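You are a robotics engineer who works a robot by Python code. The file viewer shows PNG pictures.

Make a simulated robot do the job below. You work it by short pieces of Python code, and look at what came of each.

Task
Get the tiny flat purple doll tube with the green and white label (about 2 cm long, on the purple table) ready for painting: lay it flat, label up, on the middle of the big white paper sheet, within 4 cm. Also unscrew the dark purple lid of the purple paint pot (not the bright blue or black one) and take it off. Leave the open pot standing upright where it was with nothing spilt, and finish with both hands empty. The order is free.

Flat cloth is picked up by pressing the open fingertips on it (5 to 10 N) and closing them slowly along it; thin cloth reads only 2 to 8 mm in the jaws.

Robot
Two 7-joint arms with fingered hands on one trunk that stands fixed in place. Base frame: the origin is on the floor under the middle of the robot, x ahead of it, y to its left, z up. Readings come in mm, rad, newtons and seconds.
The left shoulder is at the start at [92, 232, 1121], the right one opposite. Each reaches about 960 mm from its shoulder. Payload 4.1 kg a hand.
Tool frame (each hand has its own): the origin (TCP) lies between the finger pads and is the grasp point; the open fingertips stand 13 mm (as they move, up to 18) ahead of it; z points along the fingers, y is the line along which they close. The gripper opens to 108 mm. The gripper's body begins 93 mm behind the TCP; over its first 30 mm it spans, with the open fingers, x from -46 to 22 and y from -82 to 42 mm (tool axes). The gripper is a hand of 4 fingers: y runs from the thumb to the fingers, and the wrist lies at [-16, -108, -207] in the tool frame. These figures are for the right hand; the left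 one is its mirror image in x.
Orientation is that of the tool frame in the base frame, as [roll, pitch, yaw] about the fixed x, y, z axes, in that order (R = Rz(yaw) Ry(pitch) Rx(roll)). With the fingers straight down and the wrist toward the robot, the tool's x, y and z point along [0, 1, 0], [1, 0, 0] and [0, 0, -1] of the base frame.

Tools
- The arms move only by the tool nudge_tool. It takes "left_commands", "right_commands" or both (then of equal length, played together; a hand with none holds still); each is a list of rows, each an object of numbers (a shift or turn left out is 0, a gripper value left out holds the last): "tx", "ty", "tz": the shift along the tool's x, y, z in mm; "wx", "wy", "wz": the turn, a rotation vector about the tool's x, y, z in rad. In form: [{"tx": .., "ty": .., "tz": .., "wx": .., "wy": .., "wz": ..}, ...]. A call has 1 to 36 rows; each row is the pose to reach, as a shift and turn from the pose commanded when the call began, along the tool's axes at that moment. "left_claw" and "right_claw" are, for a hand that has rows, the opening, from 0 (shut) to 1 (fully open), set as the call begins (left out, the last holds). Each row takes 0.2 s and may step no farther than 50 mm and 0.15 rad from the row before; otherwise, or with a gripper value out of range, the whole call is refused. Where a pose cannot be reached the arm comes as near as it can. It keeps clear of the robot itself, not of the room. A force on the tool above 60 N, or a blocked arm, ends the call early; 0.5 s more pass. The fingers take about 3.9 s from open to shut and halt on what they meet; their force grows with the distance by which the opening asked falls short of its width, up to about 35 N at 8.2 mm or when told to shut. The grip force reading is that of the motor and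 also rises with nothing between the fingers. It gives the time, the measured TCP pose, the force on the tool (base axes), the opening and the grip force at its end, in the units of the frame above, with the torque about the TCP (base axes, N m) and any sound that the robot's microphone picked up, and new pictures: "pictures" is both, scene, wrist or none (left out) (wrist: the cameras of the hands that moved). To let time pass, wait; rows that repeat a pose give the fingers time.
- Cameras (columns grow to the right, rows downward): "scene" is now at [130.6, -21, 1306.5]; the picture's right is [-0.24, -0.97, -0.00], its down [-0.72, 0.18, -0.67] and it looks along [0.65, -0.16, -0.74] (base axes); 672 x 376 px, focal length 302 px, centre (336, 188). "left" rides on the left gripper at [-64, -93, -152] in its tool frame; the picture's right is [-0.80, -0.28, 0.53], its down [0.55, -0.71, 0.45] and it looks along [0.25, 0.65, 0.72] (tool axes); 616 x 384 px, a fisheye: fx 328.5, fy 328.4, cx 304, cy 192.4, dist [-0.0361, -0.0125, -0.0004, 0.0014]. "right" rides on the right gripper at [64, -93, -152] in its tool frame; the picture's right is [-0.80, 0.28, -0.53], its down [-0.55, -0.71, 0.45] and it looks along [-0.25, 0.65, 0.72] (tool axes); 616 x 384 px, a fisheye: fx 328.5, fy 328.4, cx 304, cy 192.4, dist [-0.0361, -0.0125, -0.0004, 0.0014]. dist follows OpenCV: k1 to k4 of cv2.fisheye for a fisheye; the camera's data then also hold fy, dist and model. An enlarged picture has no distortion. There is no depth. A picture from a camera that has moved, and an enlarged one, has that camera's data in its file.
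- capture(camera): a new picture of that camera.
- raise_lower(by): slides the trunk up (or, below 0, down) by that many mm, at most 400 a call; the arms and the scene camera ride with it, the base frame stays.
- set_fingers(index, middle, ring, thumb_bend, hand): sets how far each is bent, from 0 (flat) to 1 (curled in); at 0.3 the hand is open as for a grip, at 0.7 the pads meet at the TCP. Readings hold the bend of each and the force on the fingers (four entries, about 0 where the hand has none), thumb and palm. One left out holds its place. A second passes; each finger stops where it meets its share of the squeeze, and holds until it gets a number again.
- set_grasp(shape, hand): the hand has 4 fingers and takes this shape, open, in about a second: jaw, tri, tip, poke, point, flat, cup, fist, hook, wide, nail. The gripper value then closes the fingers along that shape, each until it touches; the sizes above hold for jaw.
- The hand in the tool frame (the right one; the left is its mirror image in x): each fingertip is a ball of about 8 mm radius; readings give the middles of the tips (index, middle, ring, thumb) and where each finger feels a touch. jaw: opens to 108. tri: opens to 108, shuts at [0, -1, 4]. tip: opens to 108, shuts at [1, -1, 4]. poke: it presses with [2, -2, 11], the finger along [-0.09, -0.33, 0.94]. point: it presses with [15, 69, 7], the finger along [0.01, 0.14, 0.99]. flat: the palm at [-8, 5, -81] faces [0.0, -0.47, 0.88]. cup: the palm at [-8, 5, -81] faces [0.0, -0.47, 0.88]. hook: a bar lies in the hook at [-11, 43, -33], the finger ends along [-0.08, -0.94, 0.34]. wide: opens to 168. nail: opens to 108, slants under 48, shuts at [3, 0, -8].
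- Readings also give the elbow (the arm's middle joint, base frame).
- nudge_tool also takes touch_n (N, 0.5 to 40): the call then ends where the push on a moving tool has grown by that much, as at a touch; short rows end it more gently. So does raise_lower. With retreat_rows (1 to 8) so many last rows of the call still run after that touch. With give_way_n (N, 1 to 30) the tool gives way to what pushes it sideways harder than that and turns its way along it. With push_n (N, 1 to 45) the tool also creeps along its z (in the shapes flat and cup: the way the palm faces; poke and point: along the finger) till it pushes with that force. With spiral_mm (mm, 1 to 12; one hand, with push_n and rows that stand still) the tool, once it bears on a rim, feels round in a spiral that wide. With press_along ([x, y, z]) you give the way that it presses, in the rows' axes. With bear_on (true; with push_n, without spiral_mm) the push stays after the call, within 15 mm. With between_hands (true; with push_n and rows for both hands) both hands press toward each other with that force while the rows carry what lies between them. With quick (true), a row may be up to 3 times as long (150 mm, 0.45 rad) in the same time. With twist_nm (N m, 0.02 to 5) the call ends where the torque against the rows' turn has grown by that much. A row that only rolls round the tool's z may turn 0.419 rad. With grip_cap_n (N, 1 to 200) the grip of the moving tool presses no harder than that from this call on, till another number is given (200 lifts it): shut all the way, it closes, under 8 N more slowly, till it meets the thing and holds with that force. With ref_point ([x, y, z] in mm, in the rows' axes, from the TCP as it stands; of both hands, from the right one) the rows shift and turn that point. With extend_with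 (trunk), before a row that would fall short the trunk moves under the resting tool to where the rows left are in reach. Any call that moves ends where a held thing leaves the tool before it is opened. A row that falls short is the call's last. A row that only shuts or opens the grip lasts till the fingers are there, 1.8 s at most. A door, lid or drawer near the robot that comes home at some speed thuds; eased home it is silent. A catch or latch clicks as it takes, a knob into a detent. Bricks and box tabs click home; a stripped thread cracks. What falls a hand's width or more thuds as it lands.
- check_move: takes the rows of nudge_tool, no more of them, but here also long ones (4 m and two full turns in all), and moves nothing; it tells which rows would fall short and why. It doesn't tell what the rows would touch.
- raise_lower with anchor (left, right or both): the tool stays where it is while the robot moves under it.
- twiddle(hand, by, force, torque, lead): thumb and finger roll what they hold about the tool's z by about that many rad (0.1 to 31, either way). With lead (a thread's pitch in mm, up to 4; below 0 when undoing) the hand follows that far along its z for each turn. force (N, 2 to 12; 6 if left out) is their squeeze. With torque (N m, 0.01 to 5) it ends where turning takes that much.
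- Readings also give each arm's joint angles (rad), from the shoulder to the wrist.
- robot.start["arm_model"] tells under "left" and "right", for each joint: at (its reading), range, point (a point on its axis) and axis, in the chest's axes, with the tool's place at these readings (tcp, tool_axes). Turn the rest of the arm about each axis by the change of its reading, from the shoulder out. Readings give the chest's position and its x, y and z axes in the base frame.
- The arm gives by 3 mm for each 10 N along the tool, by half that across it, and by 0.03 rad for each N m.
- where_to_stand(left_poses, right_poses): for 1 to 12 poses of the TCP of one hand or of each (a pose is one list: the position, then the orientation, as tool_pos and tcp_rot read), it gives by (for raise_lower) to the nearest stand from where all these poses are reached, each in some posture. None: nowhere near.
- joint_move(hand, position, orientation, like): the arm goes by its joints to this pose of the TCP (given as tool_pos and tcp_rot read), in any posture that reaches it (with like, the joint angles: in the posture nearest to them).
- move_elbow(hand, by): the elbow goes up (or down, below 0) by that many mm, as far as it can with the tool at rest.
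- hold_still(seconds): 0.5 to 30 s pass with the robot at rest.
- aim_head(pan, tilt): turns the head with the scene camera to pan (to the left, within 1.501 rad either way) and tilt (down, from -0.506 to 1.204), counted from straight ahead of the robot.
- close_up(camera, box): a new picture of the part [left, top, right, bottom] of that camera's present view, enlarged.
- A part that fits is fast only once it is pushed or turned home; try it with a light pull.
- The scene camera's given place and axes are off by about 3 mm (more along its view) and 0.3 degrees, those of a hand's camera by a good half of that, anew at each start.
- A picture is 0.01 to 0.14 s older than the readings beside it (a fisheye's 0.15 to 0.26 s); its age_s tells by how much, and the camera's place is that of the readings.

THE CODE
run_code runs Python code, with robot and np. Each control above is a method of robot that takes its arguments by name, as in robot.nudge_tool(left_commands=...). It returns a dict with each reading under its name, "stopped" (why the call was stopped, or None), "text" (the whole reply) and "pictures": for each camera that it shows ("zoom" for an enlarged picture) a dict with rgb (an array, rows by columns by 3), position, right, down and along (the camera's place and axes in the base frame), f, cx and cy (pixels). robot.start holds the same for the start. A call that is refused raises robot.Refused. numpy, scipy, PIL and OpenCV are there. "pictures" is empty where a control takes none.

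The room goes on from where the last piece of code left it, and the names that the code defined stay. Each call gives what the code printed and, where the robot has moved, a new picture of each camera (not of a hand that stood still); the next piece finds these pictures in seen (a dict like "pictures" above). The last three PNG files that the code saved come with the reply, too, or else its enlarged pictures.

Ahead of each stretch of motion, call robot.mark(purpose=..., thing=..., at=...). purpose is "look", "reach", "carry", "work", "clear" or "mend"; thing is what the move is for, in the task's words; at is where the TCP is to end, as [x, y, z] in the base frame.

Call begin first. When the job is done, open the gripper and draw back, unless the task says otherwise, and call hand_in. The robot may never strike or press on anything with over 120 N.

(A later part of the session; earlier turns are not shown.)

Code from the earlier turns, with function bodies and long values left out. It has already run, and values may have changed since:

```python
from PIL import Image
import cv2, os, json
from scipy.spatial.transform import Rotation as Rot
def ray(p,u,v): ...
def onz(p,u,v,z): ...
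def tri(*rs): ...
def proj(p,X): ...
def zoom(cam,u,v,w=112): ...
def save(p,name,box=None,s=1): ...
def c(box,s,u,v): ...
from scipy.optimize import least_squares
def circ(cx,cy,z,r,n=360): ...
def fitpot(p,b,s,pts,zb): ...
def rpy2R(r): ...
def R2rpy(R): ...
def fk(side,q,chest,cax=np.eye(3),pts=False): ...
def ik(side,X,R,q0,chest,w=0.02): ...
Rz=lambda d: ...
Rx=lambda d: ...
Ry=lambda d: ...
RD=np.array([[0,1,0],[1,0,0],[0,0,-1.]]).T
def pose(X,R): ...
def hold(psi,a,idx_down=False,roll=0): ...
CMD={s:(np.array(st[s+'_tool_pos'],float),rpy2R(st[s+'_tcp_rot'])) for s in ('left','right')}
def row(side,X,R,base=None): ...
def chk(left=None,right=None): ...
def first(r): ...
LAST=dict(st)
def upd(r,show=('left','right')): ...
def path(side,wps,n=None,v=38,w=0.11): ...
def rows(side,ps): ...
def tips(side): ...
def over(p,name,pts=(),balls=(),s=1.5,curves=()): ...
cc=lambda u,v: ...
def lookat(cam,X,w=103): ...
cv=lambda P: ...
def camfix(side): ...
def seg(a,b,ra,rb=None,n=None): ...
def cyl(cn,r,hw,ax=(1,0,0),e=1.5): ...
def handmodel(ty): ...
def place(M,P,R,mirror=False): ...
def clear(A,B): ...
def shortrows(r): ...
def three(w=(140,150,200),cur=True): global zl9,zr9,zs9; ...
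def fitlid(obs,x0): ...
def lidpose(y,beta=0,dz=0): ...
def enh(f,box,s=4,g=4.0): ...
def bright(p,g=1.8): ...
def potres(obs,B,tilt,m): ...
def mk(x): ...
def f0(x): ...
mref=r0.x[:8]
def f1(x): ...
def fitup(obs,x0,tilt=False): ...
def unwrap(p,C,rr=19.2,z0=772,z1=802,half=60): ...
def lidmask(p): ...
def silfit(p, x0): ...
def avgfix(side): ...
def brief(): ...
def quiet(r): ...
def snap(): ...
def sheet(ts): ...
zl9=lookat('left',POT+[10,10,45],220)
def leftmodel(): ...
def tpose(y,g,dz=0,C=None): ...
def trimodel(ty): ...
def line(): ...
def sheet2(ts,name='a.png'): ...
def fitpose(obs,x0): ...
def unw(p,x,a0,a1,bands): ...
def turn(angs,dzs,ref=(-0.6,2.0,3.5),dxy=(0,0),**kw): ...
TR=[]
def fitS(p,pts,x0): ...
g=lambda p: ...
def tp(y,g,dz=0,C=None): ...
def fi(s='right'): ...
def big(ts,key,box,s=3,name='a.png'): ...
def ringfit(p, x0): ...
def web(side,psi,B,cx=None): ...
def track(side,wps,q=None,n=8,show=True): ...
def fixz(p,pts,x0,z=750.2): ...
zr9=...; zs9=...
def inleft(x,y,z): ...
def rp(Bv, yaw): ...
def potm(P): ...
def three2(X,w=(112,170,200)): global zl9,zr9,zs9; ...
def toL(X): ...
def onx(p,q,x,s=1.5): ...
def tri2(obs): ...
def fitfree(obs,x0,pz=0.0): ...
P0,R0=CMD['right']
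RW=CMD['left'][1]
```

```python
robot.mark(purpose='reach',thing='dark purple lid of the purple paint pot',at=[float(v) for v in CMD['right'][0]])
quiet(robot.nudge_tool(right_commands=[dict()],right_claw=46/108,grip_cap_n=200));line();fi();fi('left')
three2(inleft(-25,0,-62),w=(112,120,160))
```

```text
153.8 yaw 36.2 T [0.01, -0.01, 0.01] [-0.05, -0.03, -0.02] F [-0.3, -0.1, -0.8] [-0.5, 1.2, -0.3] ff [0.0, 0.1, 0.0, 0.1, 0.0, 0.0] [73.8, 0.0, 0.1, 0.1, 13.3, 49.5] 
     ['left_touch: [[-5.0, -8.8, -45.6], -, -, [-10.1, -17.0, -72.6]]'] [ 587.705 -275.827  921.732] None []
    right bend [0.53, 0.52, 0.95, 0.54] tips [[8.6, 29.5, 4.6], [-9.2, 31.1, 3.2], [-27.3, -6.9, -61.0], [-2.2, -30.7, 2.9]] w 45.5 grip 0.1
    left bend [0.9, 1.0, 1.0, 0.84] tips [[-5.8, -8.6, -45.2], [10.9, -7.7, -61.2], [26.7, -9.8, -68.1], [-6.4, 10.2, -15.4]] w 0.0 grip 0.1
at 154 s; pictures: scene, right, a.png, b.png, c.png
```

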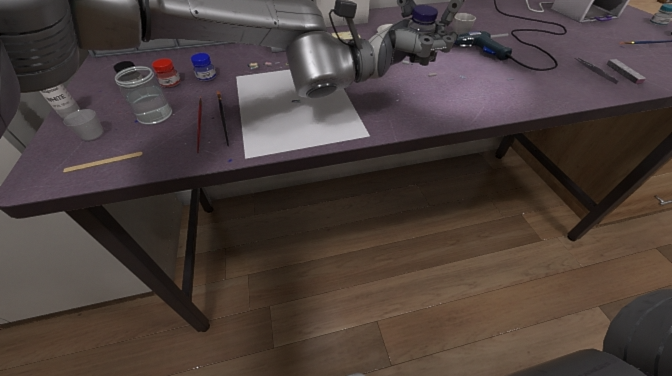

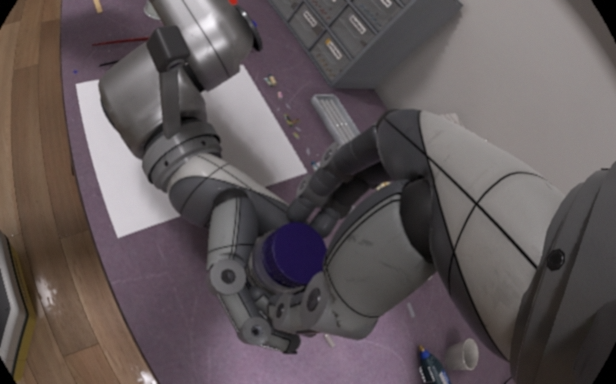

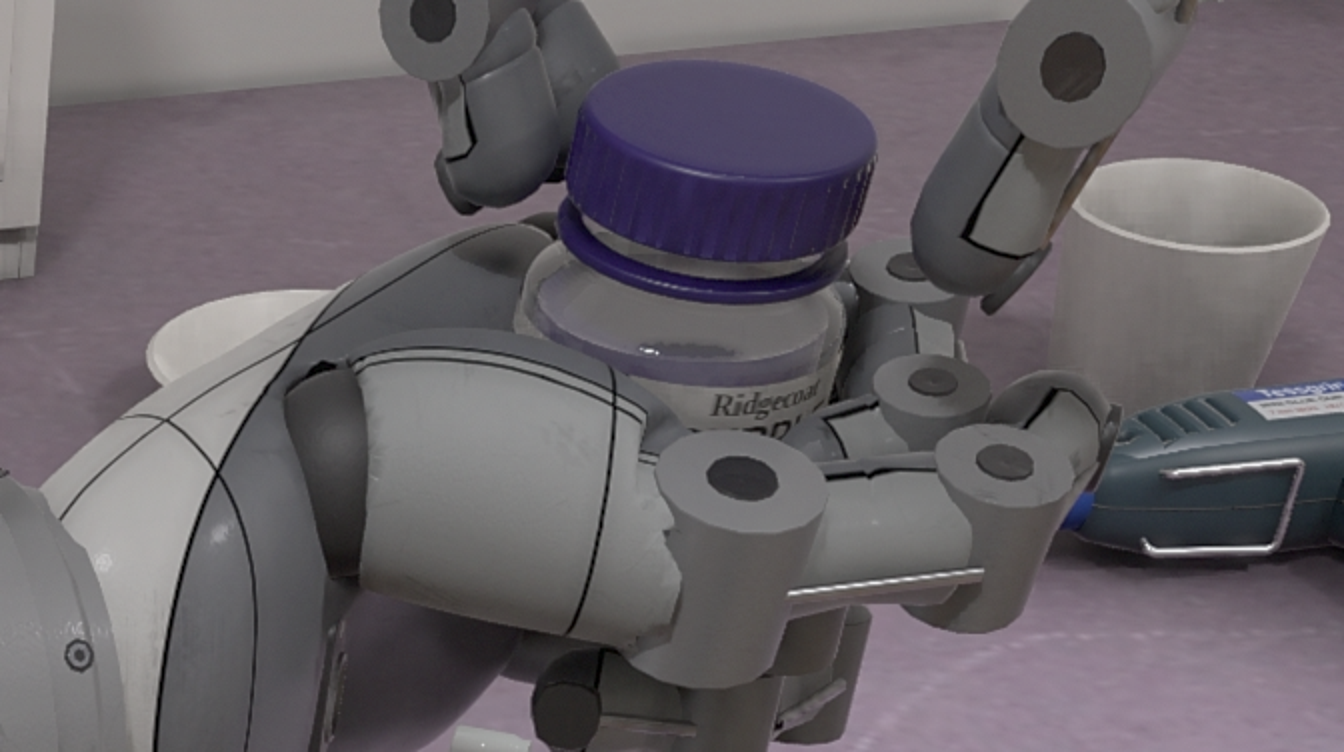

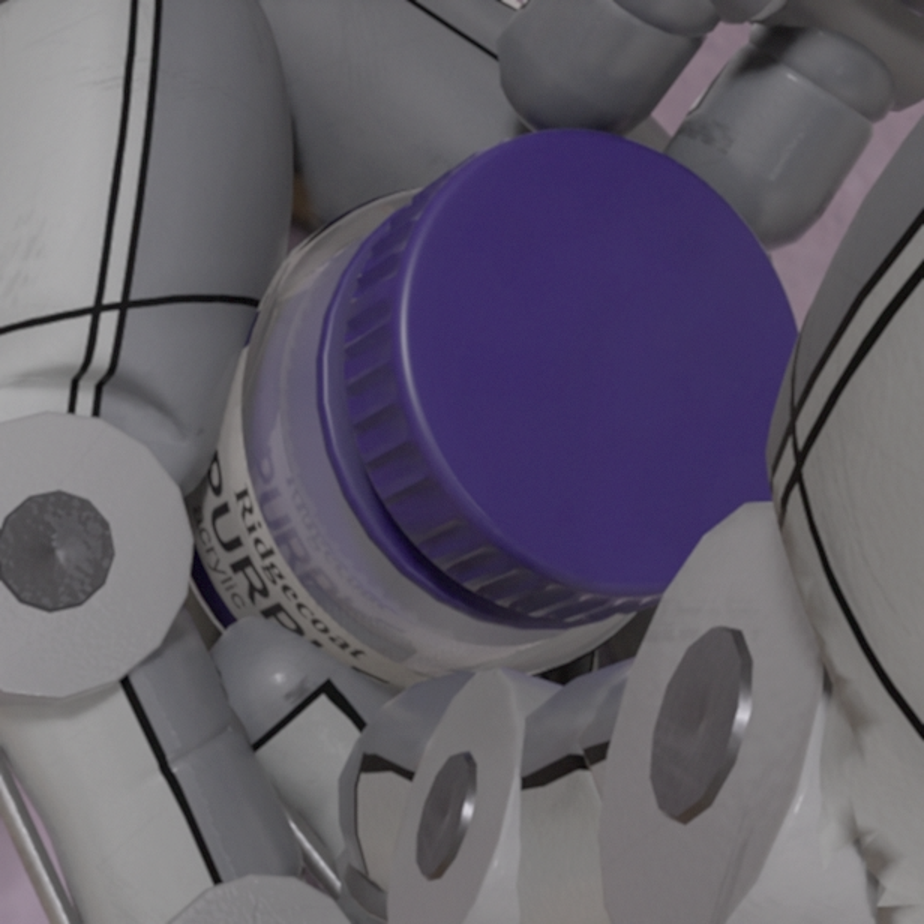

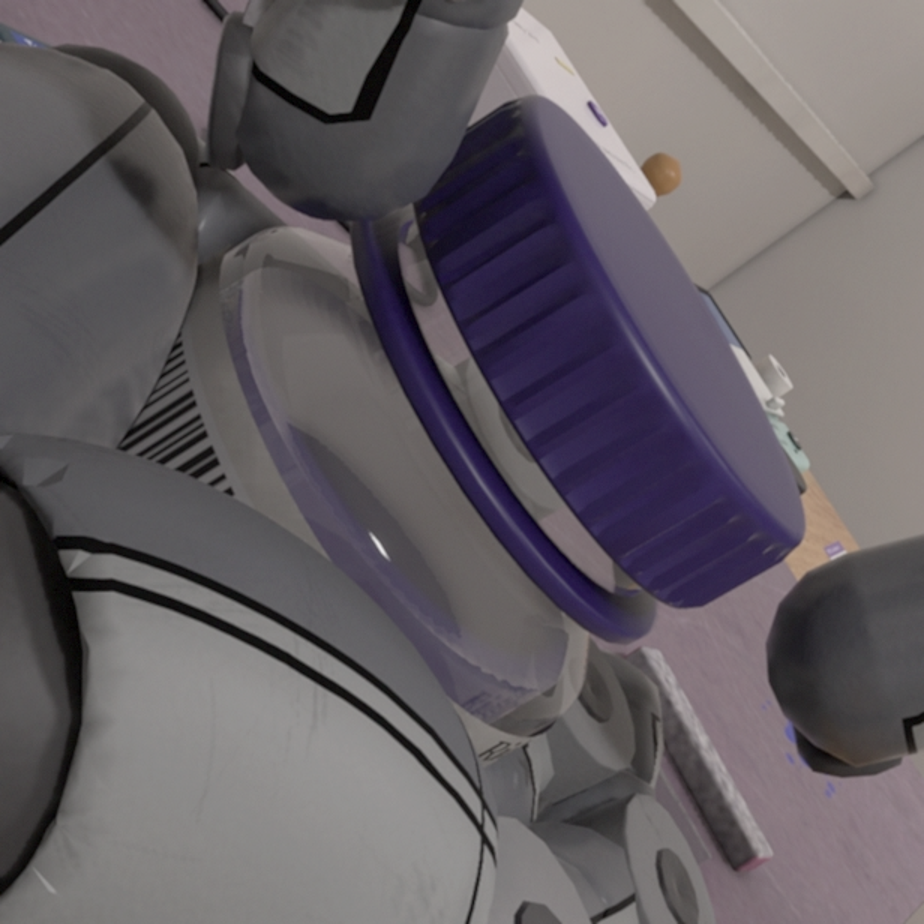

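```python
prr={'top':[(490,148),(570,127),(650,145),(720,195),(775,270),(795,325),(403,340),(425,440),(480,525),(560,582),(640,597)],'lidbot':[(345,390),(368,475),(410,545),(470,595),(540,620)],'ring':[(318,380),(335,470),(380,550),(450,605),(520,627)],'labtop':[(243,400),(255,500),(295,585),(350,642),(410,676)]}
pll={'top':[(555,106),(610,170),(680,270),(750,390),(795,480),(803,530),(560,200),(620,320),(690,425),(760,510)],'lidbot':[(420,230),(450,315),(510,420),(580,520),(650,592)],'ring':[(353,270),(385,365),(440,460),(510,560),(590,632)],'labtop':[(220,300),(240,390),(290,495)]}
o=[(zr9,(0,0),1.5,prr),(zl9,(0,0),1.5,pll)]
def fit2(o,x0):
    def f(x): return potres(o[:1],x[:3],x[3:5],mk(mref))+potres(o[1:],x[:3]+x[5:8],x[3:5],mk(mref))+list(0.6*x[5:8])
    r=least_squares(f,list(x0)+[0,0,0,0,0],loss='soft_l1',f_scale=0.5);return r.x,np.std(r.fun)
def pixres(obs,Bv,t):
    Rp=Rot.from_rotvec([t[0],t[1],0]).as_matrix();m=mk(mref);out=[];a=np.linspace(0,2*np.pi,720)
    for p,b,s,pts in obs:
        sc=p['f']/np.linalg.norm(np.array(p['position'])-Bv)
        for k,qs in pts.items():
            z,rr=m[k];u=proj(p,np.c_[rr*np.cos(a),rr*np.sin(a),z+0*a]@Rp.T+Bv)
            for q in qs:
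                q=np.array(c(b,s,*q));i=min(np.argmin(((u-q)**2).sum(1)),718);t_=u[i+1]-u[i];t_/=np.linalg.norm(t_);d=q-u[i];out.append((t_[0]*d[1]-t_[1]*d[0])/sc)
    return out
def fit3(o,x0,t0=(0,0)):
    def f(x): return pixres(o[:1],x[:3],x[3:5])+pixres(o[1:],x[:3]+x[5:8],x[3:5])+list(0.5*x[5:8])
    r=least_squares(f,list(x0)+list(t0)+[0,0,0],loss='soft_l1',f_scale=0.5,x_scale=[1,1,1,.02,.02,1,1,1],diff_step=None);return r.x,np.std(r.fun)
x0,s=fitfree(o[:1],[589,-272,878.5],1.0);print(x0,s)
x,s=fit3(o,x0[:3],x0[3:5]);Rp=Rot.from_rotvec([*x[3:5],0]).as_matrix();mid=x[:3]+Rp@[0,0,41];print(x,s,mid,'axis',Rp[:,2])
R=CMD['right'][1];print('in right',R.T@(mid-camfix('right')),R.T@Rp[:,2],'in left',toL(x[:3]+x[5:8]),CMD['left'][1].T@Rp[:,2])
cs=[circ(0,0,z,r_)@Rp.T+x[:3] for z,r_ in((45.08,18.6),(36.5,19.4),(22,21.4))]
over(bright(zl9,1.4),'a.png',curves=[C+x[5:8] for C in cs]);over(bright(zr9,1.4),'b.png',curves=cs)
quiet(robot.hold_still(seconds=0.5));line()
```

```text
[ 593.304 -272.083  878.597    0.034   -0.035] 0.16373254770754636
[ 593.537 -272.527  879.077    0.023   -0.049   -2.325    0.389   -0.388] 0.30921241990270815 [ 591.54  -273.473  920.018] axis [-0.049 -0.023  0.999]
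in right [-0.546  3.595  1.358] [ 0.005 -0.05  -0.999] in left [  1.886   1.147 -65.18 ] [-0.998 -0.032  0.047]
154.3 yaw 36.2 T [0.02, 0.01, 0.04] [-0.01, -0.02, 0.01] F [-0.4, 0.7, -0.5] [0.3, -0.1, -0.1] ff [0.0, 0.0, 0.0, 0.1, 0.1, 0.0] [74.2, 0.0, 0.1, 0.0, 13.3, 49.7] 
     ['left_touch: [[-5.1, -9.2, -46.1], -, -, [-9.1, -18.3, -71.5]]'] [ 587.705 -275.777  921.832] None []
at 154 s; pictures: scene, a.png, b.png
```

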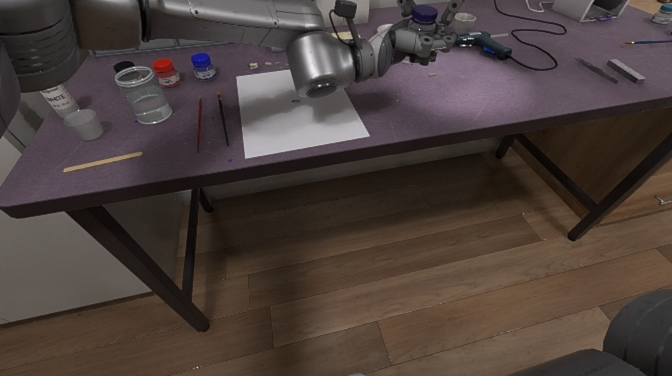

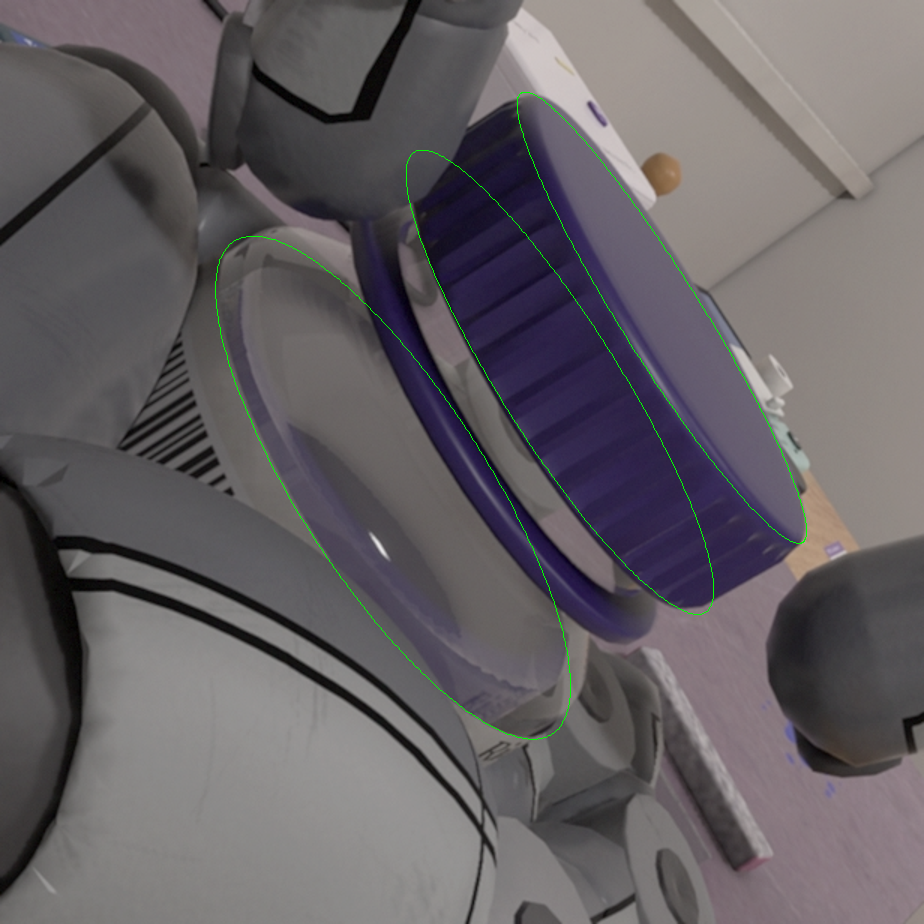

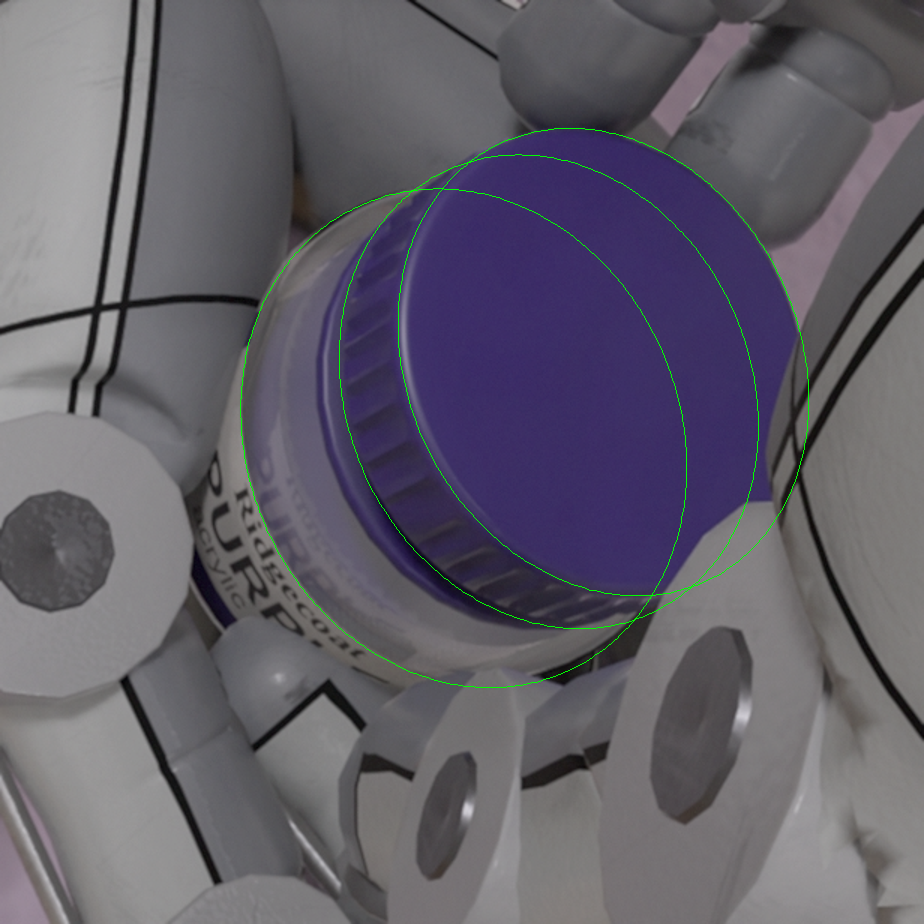

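```python
MID=mid+0.3*x[5:8];RPOT=Rp
def ap(yaw,dz=0,off=(-0.5,1.0,3.2)):
    R=RPOT@Rz(yaw)@RD;return MID+RPOT[:,2]*dz-R@np.array(off),R
CMD['right']=(camfix('right'),CMD['right'][1])
quiet(robot.nudge_tool(right_commands=rows('right',[ap(36)])));print(camfix('right'),ap(36)[0])
robot.mark(purpose='work',thing='dark purple lid of the purple paint pot',at=[float(v) for v in ap(80)[0]])
quiet(robot.nudge_tool(right_commands=[dict()],right_claw=0));line();fi()
def snap():
    X=inleft(-28,0,-64);TR.append(dict(zl=robot.close_up(camera='left',box=[220,115,370,265])['pictures']['zoom'],zr=robot.close_up(camera='right',box=[225,205,345,325])['pictures']['zoom'],zs=robot.close_up(camera='scene',box=[368,0,480,63])['pictures']['zoom'],L=dict(LAST)))
snap();sheet2(TR[-1:])
print(first(chk(right=[ap(y) for y in(50,70,90,100,110,120)])))
```

```text
[ 588.549 -274.007  923.582] [ 589.585 -273.612  923.039]
156.5 yaw 35.7 T [0.01, 0.02, -0.02] [0.04, -0.07, 0.05] F [1.8, -0.2, -0.2] [-1.3, -0.4, 1.2] ff [13.2, 12.4, 0.0, 0.1, 23.0, 0.1] [74.1, 0.0, 0.0, 0.0, 13.9, 49.3] 
     ['left_touch: [[-5.1, -8.2, -45.7], -, -, [-10.0, -18.7, -72.1]]', 'right_touch: [[7.7, 18.0, 4.2], [-7.1, 17.9, 3.1], -, [-1.4, -16.6, 3.2]]'] [ 588.386 -274.275  923.626] None []
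    right bend [0.59, 0.59, 0.99, 0.59] tips [[10.3, 21.9, 3.8], [-8.3, 23.0, 3.9], [-26.5, -8.2, -66.5], [-2.0, -21.6, 2.3]] w 26.2 grip 24.0
every row is in reach
at 157 s; pictures: scene, right, a.png
```

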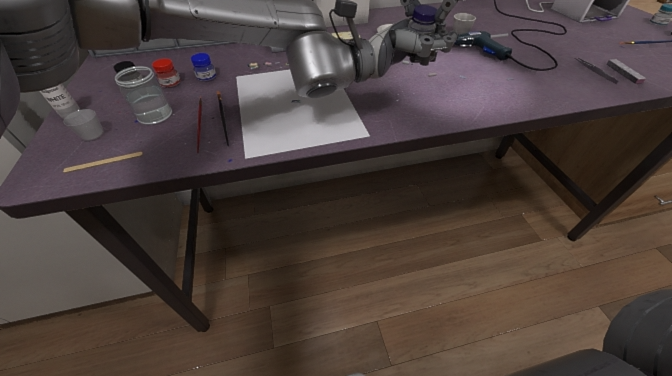

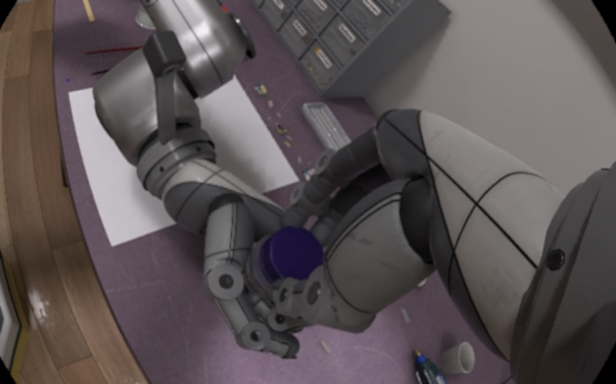

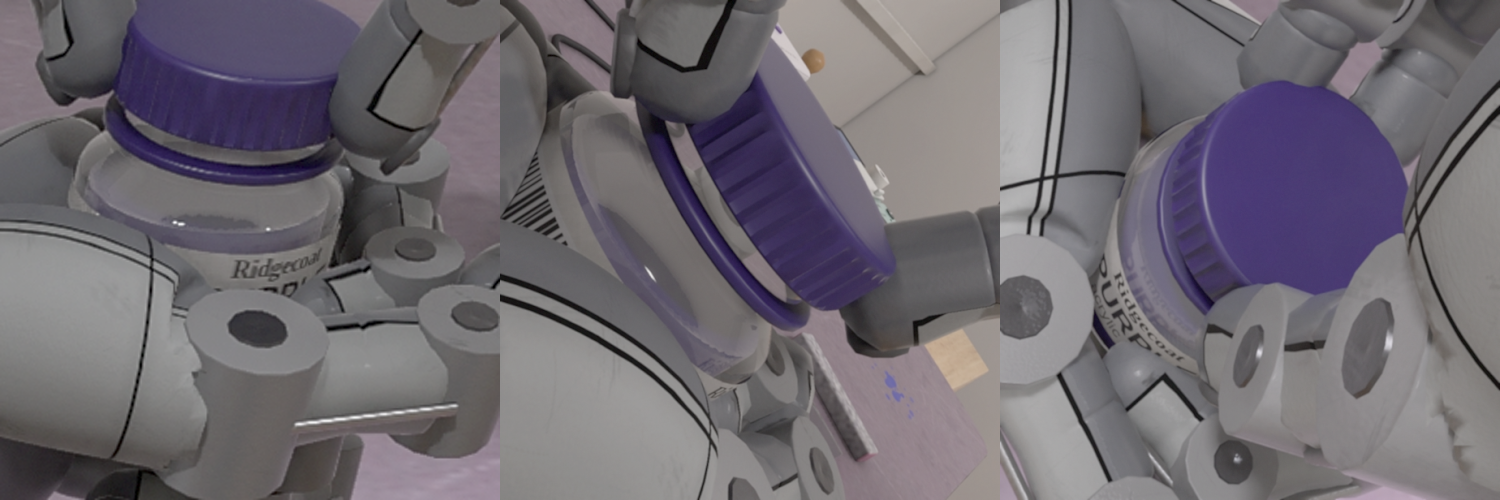

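```python
quiet(robot.nudge_tool(right_commands=[dict()],right_claw=0,grip_cap_n=200));line();fi()
```

```text
157.2 yaw 35.7 T [-0.01, 0.02, -0.04] [0.02, -0.07, 0.07] F [1.5, 0.4, -0.7] [-1.3, -0.3, 0.9] ff [13.4, 12.7, 0.0, 0.1, 23.6, 0.0] [74.0, 0.1, 0.0, 0.0, 13.8, 49.5] 
     ['left_touch: [[-5.0, -8.6, -46.0], -, -, [-10.2, -18.2, -71.8]]', 'right_touch: [[8.1, 18.3, 3.8], [-6.6, 17.9, 2.3], -, [-1.1, -17.0, 2.8]]'] [ 588.436 -274.175  923.526] None []
    right bend [0.59, 0.59, 1.0, 0.59] tips [[10.3, 21.9, 3.8], [-8.3, 23.0, 3.9], [-27.3, -5.7, -70.1], [-2.0, -21.6, 2.3]] w 26.2 grip 24.5
at 157 s; pictures: scene
```

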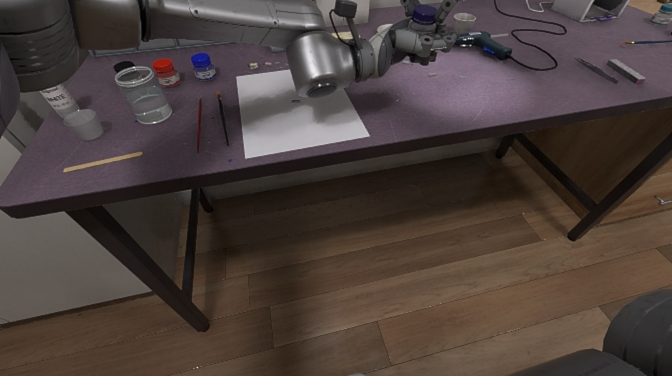

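```python
quiet(robot.nudge_tool(right_commands=[dict()],right_claw=36/108));fi()
quiet(robot.nudge_tool(right_commands=[dict()],right_claw=0));line();fi();snap()
if LAST['right_gripper_force']>30:
    r=quiet(robot.nudge_tool(right_commands=[dict(wz=-0.4,tz=1.0),dict(wz=-0.8,tz=1.5)],ref_point=[-0.3,1.3,3.0],quick=True,twist_nm=0.7));line();fi();fi('left');snap();print(r['text'][:200])
sheet2(TR[-2:])
```

```text
right bend [0.55, 0.56, 1.0, 0.55] tips [[9.6, 27.5, 4.8], [-8.8, 27.1, 4.0], [-26.5, -5.8, -67.8], [-1.9, -27.6, 3.4]] w 38.8 grip 0.1
159.8 yaw 35.8 T [0.04, -0.05, 0.05] [0.04, 0.0, -0.07] F [0.3, 0.0, 0.2] [-0.2, 0.4, 1.8] ff [18.9, 16.7, 0.0, 0.0, 33.5, 0.1] [74.6, 0.0, 0.0, 0.0, 14.2, 49.6] 
     ['left_touch: [[-5.3, -9.5, -46.0], -, -, [-10.3, -18.0, -72.4]]', 'right_touch: [[7.2, 17.5, 4.0], [-8.4, 17.7, 3.7], -, [-0.6, -16.9, 3.5]]'] [ 589.753 -273.994  923.16 ] None []
    right bend [0.59, 0.6, 0.99, 0.6] tips [[9.8, 21.9, 4.8], [-9.8, 22.1, 4.7], [-27.1, -6.9, -65.8], [-0.8, -21.8, 3.2]] w 23.4 grip 35.0
160.9 yaw 80.9 T [0.05, -0.04, -0.08] [-0.41, -0.5, 0.97] F [14.0, -4.7, 2.2] [-13.3, 4.7, -2.8] ff [23.0, 2.4, 0.0, 0.0, 27.5, 0.0] [75.7, 0.0, 0.0, 0.0, 27.9, 46.5] 
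     ['left_touch: [[-5.2, -9.0, -45.6], -, -, [-11.0, -18.5, -70.5]]', 'right_touch: [[11.0, 20.1, 5.2], [-4.5, 4.4, -2.9], -, [2.7, -12.4, 2.1]]'] [ 594.371 -275.615  922.638] None []
    right bend [0.56, 0.73, 1.0, 0.61] tips [[9.7, 24.9, 4.9], [-10.6, 3.2, -4.1], [-27.1, -5.2, -70.7], [-0.3, -15.9, 1.6]] w 19.8 grip 35.0
    left bend [0.91, 1.0, 1.0, 0.83] tips [[-5.5, -9.5, -44.7], [10.9, -7.7, -61.2], [26.7, -9.8, -68.1], [-5.7, 10.0, -14.1]] w 0.0 grip 0.0
t: 160.9
left_tool_pos: [554.7, -329.1, 878.0]
left_tcp_rot: [1.795, 1.557, -0.277]
left_contact_force: [-13.3, 4.7, -2.8]
left_torque: [-0.41, -0.5, 0.97]
left_width: 0.0
left_gripper_force: 0.0
left
at 161 s; pictures: scene, right, a.png
```

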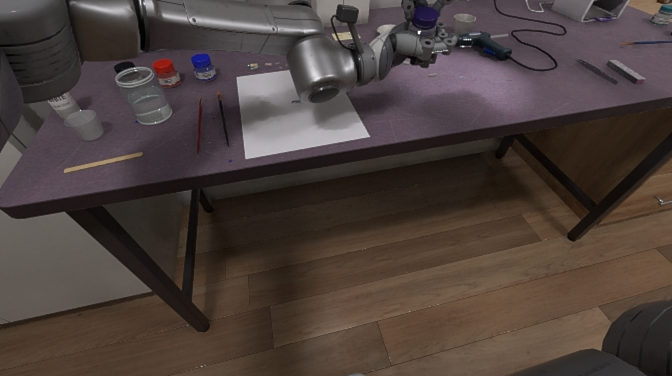

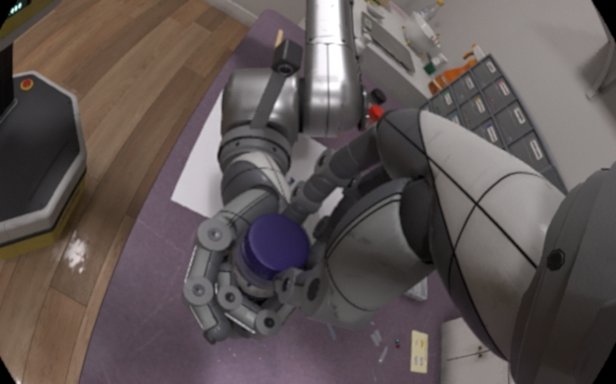

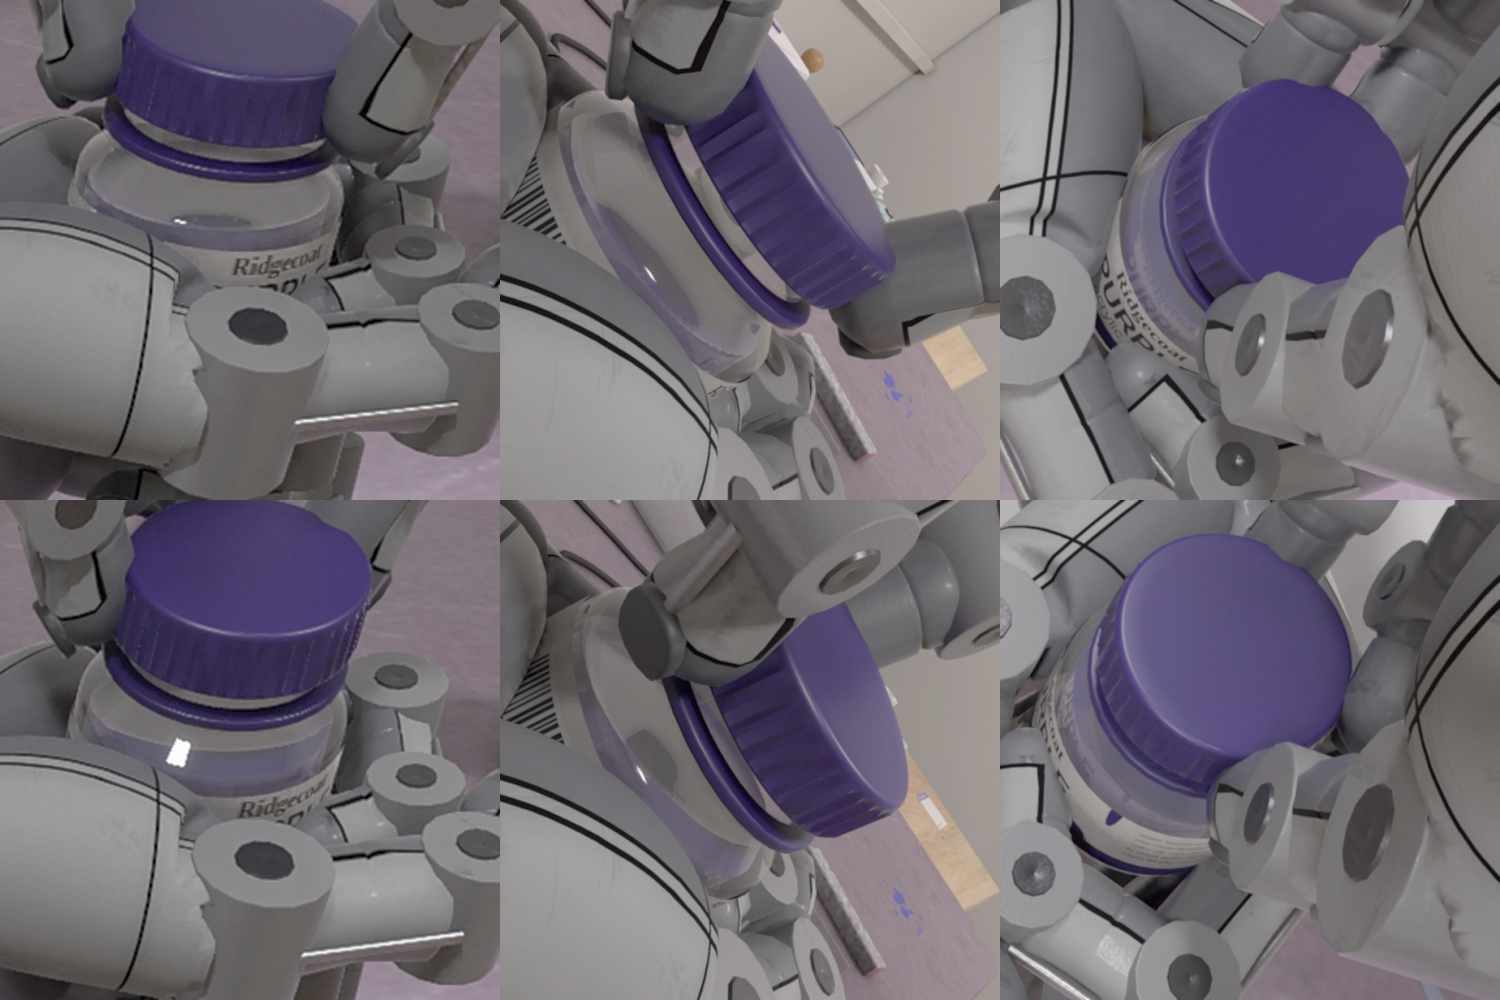

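```python
robot.mark(purpose='mend',thing='dark purple lid of the purple paint pot',at=[float(v) for v in CMD['right'][0]])
quiet(robot.nudge_tool(right_commands=[dict()],right_claw=56/108));line();fi();fi('left');snap()
three2(inleft(-25,0,-62),w=(112,120,160))
```

```text
162.9 yaw 81.5 T [0.01, 0.0, -0.05] [0.02, -0.03, 0.02] F [0.0, -0.3, -0.2] [0.5, 0.4, 0.1] ff [0.1, 0.0, 0.0, 0.0, 0.0, 0.0] [77.7, 0.0, 0.1, 0.0, 17.2, 54.2] 
     ['left_touch: [[-5.7, -8.9, -46.0], -, -, [-11.7, -18.0, -71.3]]'] [ 590.182 -273.722  922.028] None []
    right bend [0.49, 0.49, 0.95, 0.49] tips [[8.9, 36.0, 4.1], [-8.4, 36.0, 3.8], [-27.0, -7.5, -60.4], [-4.6, -36.0, 2.6]] w 57.3 grip 0.2
    left bend [0.91, 1.0, 1.0, 0.83] tips [[-5.5, -9.5, -44.7], [10.9, -7.7, -61.2], [26.7, -9.8, -68.1], [-5.7, 10.0, -14.1]] w 0.0 grip 0.1
at 163 s; pictures: scene, right, a.png, b.png, c.png
```

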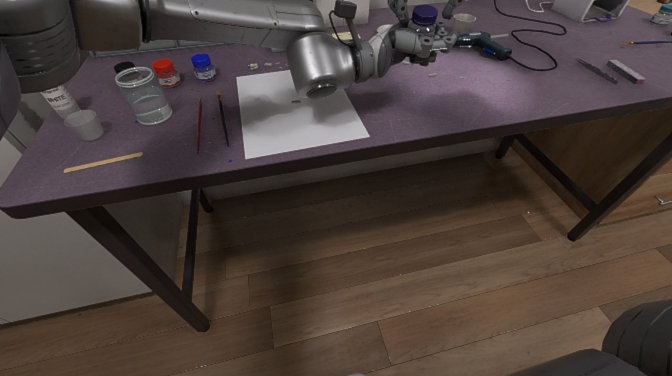

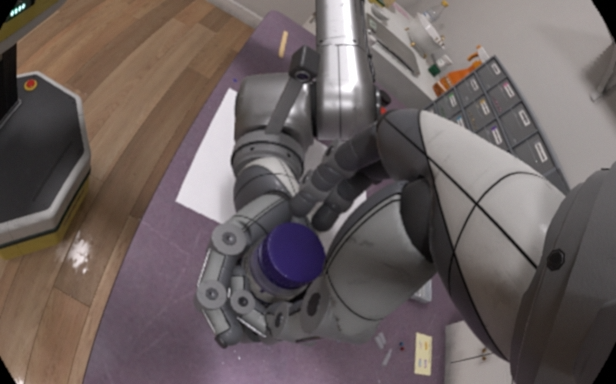

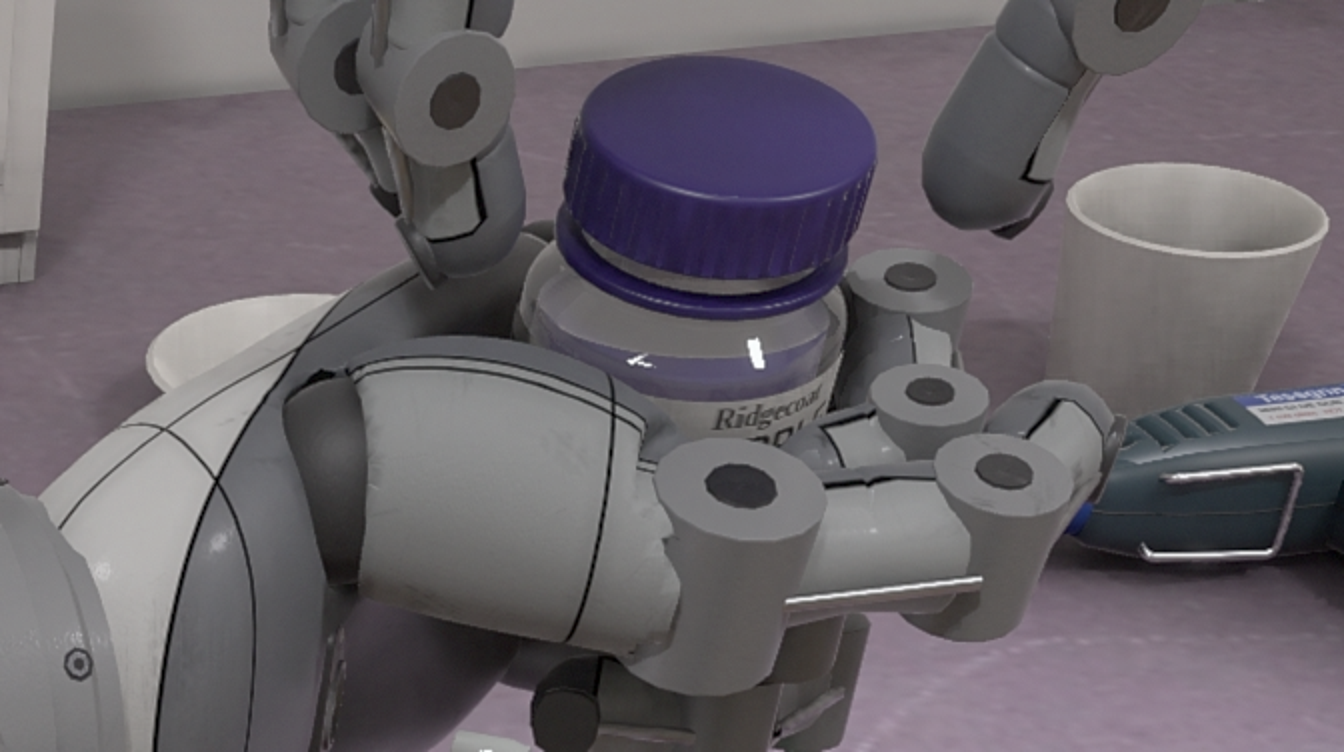

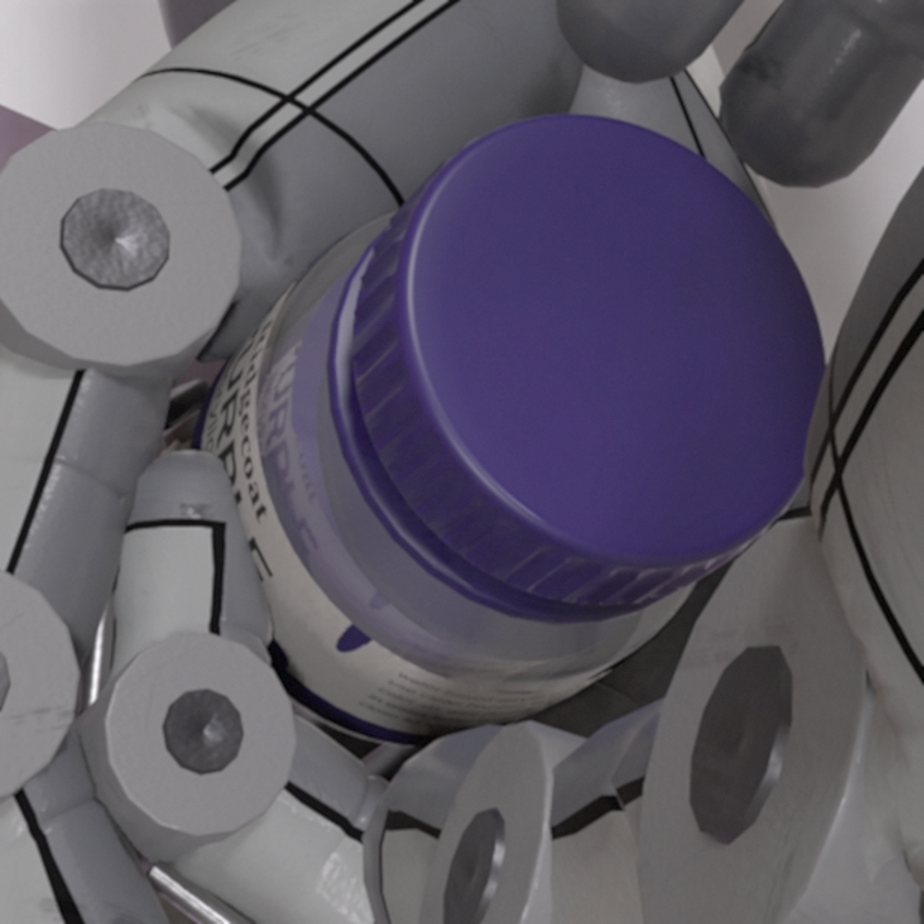

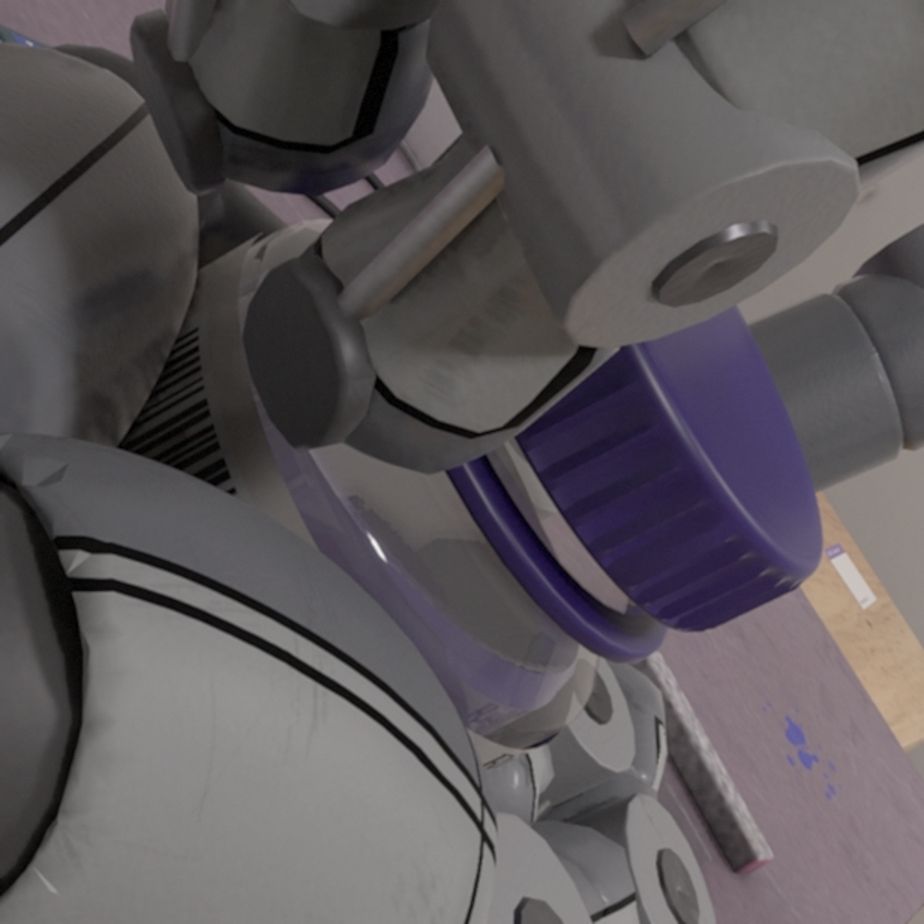

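```python
xprev=x.copy();oprev=o
prr={'top':[(490,135),(570,113),(660,135),(735,192),(795,270),(823,360),(800,480),(730,548),(408,290),(425,390),(475,475),(560,543),(650,565)],'lidbot':[(352,385),(385,470),(440,540),(510,587),(590,606)],'ring':[(328,370),(345,460),(400,540),(470,597),(560,622)],'labtop':[(258,410),(268,500),(310,585),(385,655),(470,682),(560,675)],'labbot':[(320,697),(380,728),(430,736)]}
pll={'top':[(760,350),(800,450),(821,530),(640,360),(700,465),(770,550)],'lidbot':[(525,455),(580,540),(650,615)],'ring':[(460,500),(520,580),(590,650)],'labtop':[(238,310),(300,520)]}
o=[(zr9,(0,0),1.5,prr),(zl9,(0,0),1.5,pll)]
x0,s=fitfree(o[:1],[595,-272,879],1.0);print(x0,s)
x,s=fit3(o,x0[:3],x0[3:5]);Rp=Rot.from_rotvec([*x[3:5],0]).as_matrix();mid=x[:3]+Rp@[0,0,41];print(x,s,mid,'axis',Rp[:,2])
print('in left',toL(x[:3]+x[5:8]),CMD['left'][1].T@Rp[:,2])
def unw2(p,x,a0,a1,bands):
    Rp=Rot.from_rotvec([*x[3:5],0]).as_matrix();out=[]
    for z1,z0,rr in bands:
        A,Z=np.meshgrid(np.radians(np.arange(a0,a1,0.1)),np.arange(z1,z0,-0.06))
        X=np.stack([rr*np.cos(A),rr*np.sin(A),Z],-1).reshape(-1,3)@Rp.T+x[:3];u=proj(p,X).reshape(*A.shape,2).astype(np.float32)
        out.append(cv2.remap(bright(p,1.8)['rgb'],u[...,0],u[...,1],cv2.INTER_CUBIC))
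    return out
a_=unw2(oprev[0][0],xprev,120,250,[(45,29,19.3),(22,12,21.4)]);b_=unw2(zr9,x,120,250,[(45,29,19.3),(22,12,21.4)])
Image.fromarray(np.vstack([a_[0],b_[0],a_[1],b_[1]])).save('a.png')
sh=lambda x:np.r_[x[:3]+x[5:8],x[3:5]]
a_=unw2(oprev[1][0],sh(xprev),60,190,[(45,29,19.3),(22,12,21.4)]);b_=unw2(zl9,sh(x),60,190,[(45,29,19.3),(22,12,21.4)])
Image.fromarray(np.vstack([a_[0],b_[0],a_[1],b_[1]])).save('b.png')
```

```text
[ 592.81  -270.252  878.941    0.001   -0.091] 0.29841265105956866
[ 592.751 -270.852  879.363   -0.01    -0.096   -2.804   -0.537    0.211] 0.40960923143165373 [ 588.809 -270.434  920.171] axis [-0.096  0.01   0.995]
in left [  0.498   0.128 -65.135] [-0.995 -0.09   0.041]
at 163 s; pictures: a.png, b.png
```

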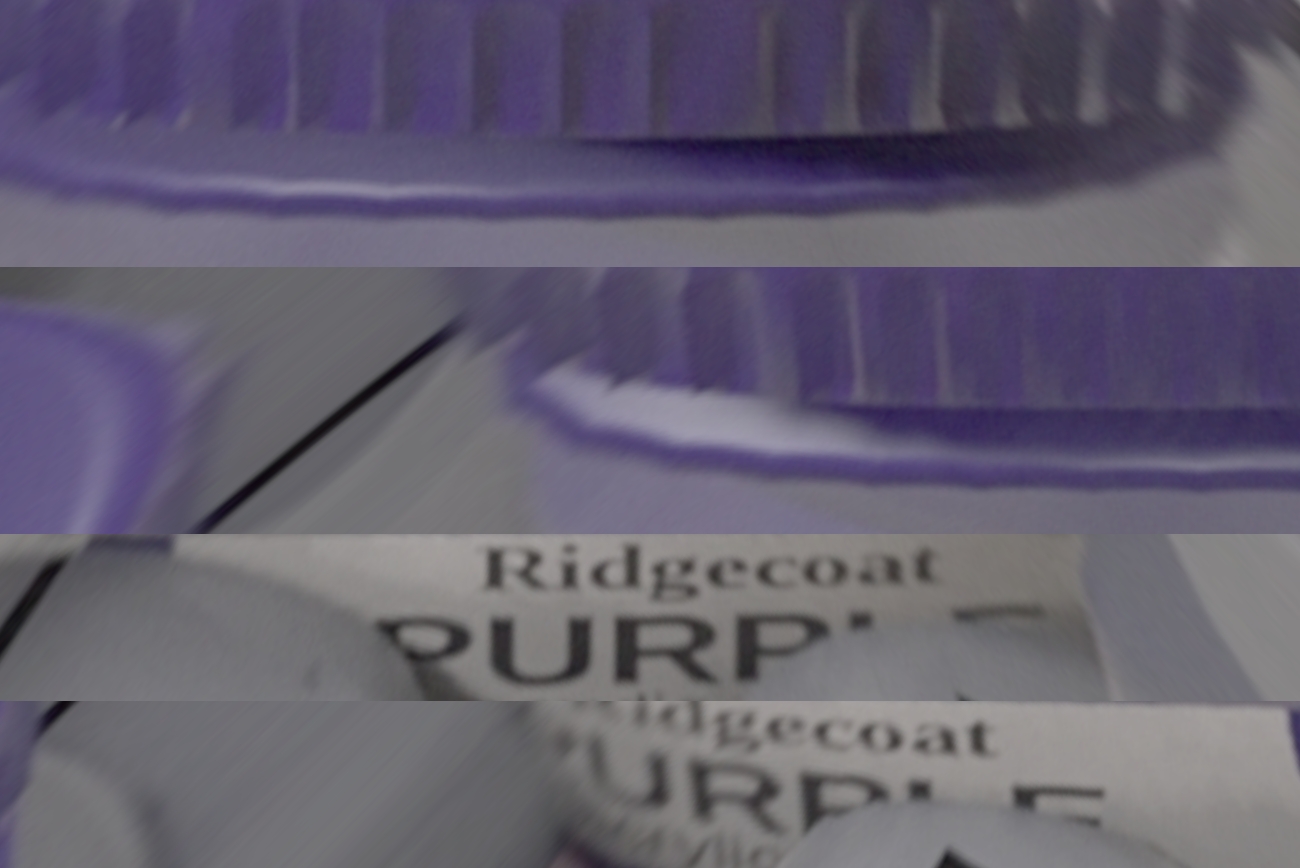

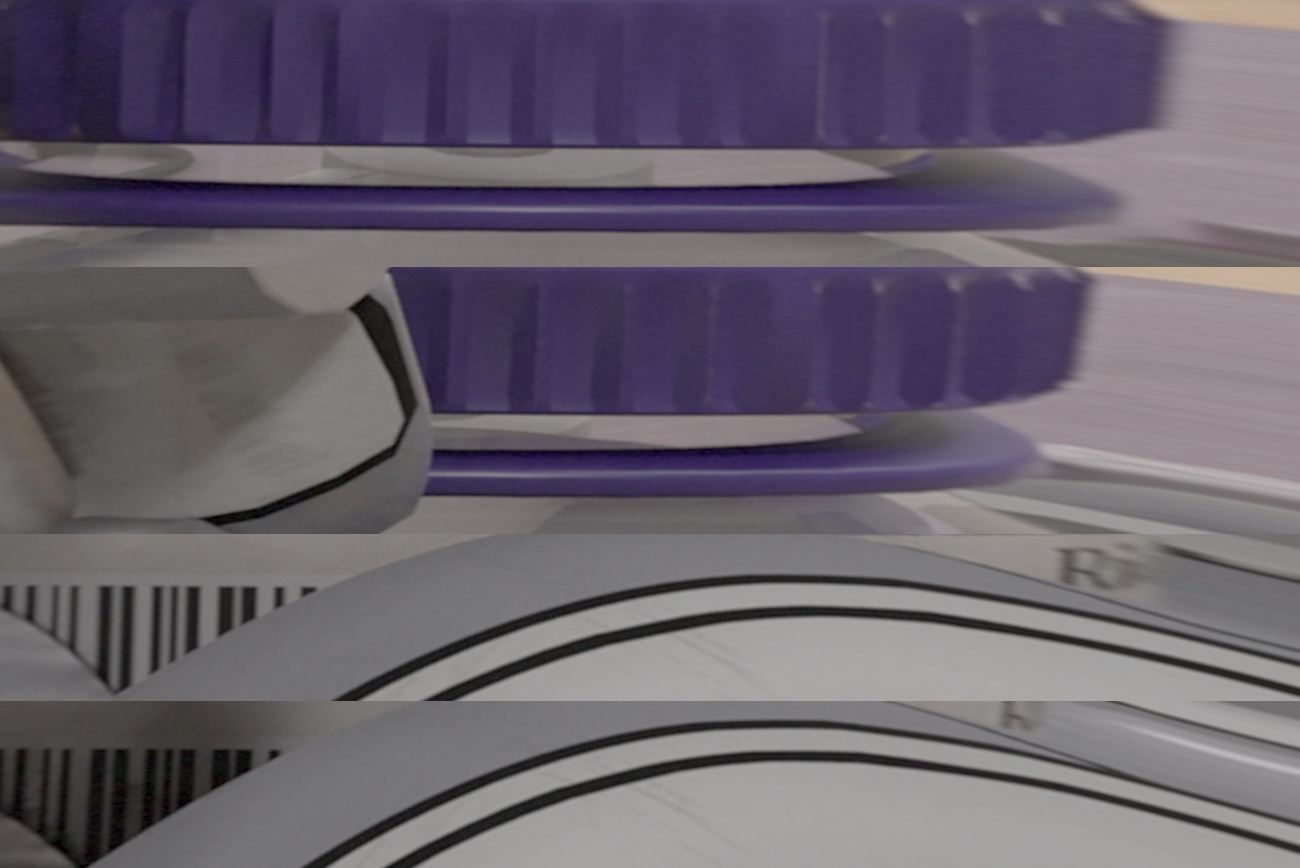

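```python
zw=robot.close_up(camera='right',box=[170,170,350,350])['pictures']['zoom'];over(bright(zw,1.4),'a.png')
BL=x[:3]+x[5:8];top=BL+Rp@[0,0,45.08];u=(proj(zs9,top)[0]+.5)*2;so=u-np.array([727,128]);print(u,so)
def fistmodel():
    iM=(-12,31,-85);iP=(-10,30,-33);iD=(-7.5,3,-29);iT=(-5.6,-9,-45)
    tC=(-8,-24,-104);tB=(-9,-29,-84);tM=(-8.5,-33,-52);tI=(-7,-14,-22);tT=(-6,10,-14.5)
    M=handmodel(20)
    M['index']=np.r_[seg(iM,iP,10,8),seg(iP,iD,7.5),seg(iD,iT,7.5),cyl(iP,7.5,9),cyl(iD,7,8.5)]
    M['thumb']=np.r_[seg(tC,tB,15,17.5),seg(tB,tM,17.5,11),seg(tM,tI,9.5),seg(tI,tT,8.5),cyl(tM,10.5,12),cyl(tI,9,9.5)]
    return M,dict(iP=iP,iD=iD,tM=tM,tI=tI)
M,K=fistmodel()
tops=[camfix('left')+CMD['left'][1]@(np.array(K[k])-[h,0,0]) for k,h in(('iP',9),('iD',8.5),('tM',12),('tI',9.5))]
over(bright(zw,1.4),'a.png',pts=tops)
print([((proj(zs9,t)[0]+.5)*2-so).round() for t in tops])
```

```text
[698.299 155.427] [-28.701  27.427]
[array([936., 270.]), array([951., 373.]), array([757., 426.]), array([1001.,  426.])]
at 163 s; pictures: a.png
```

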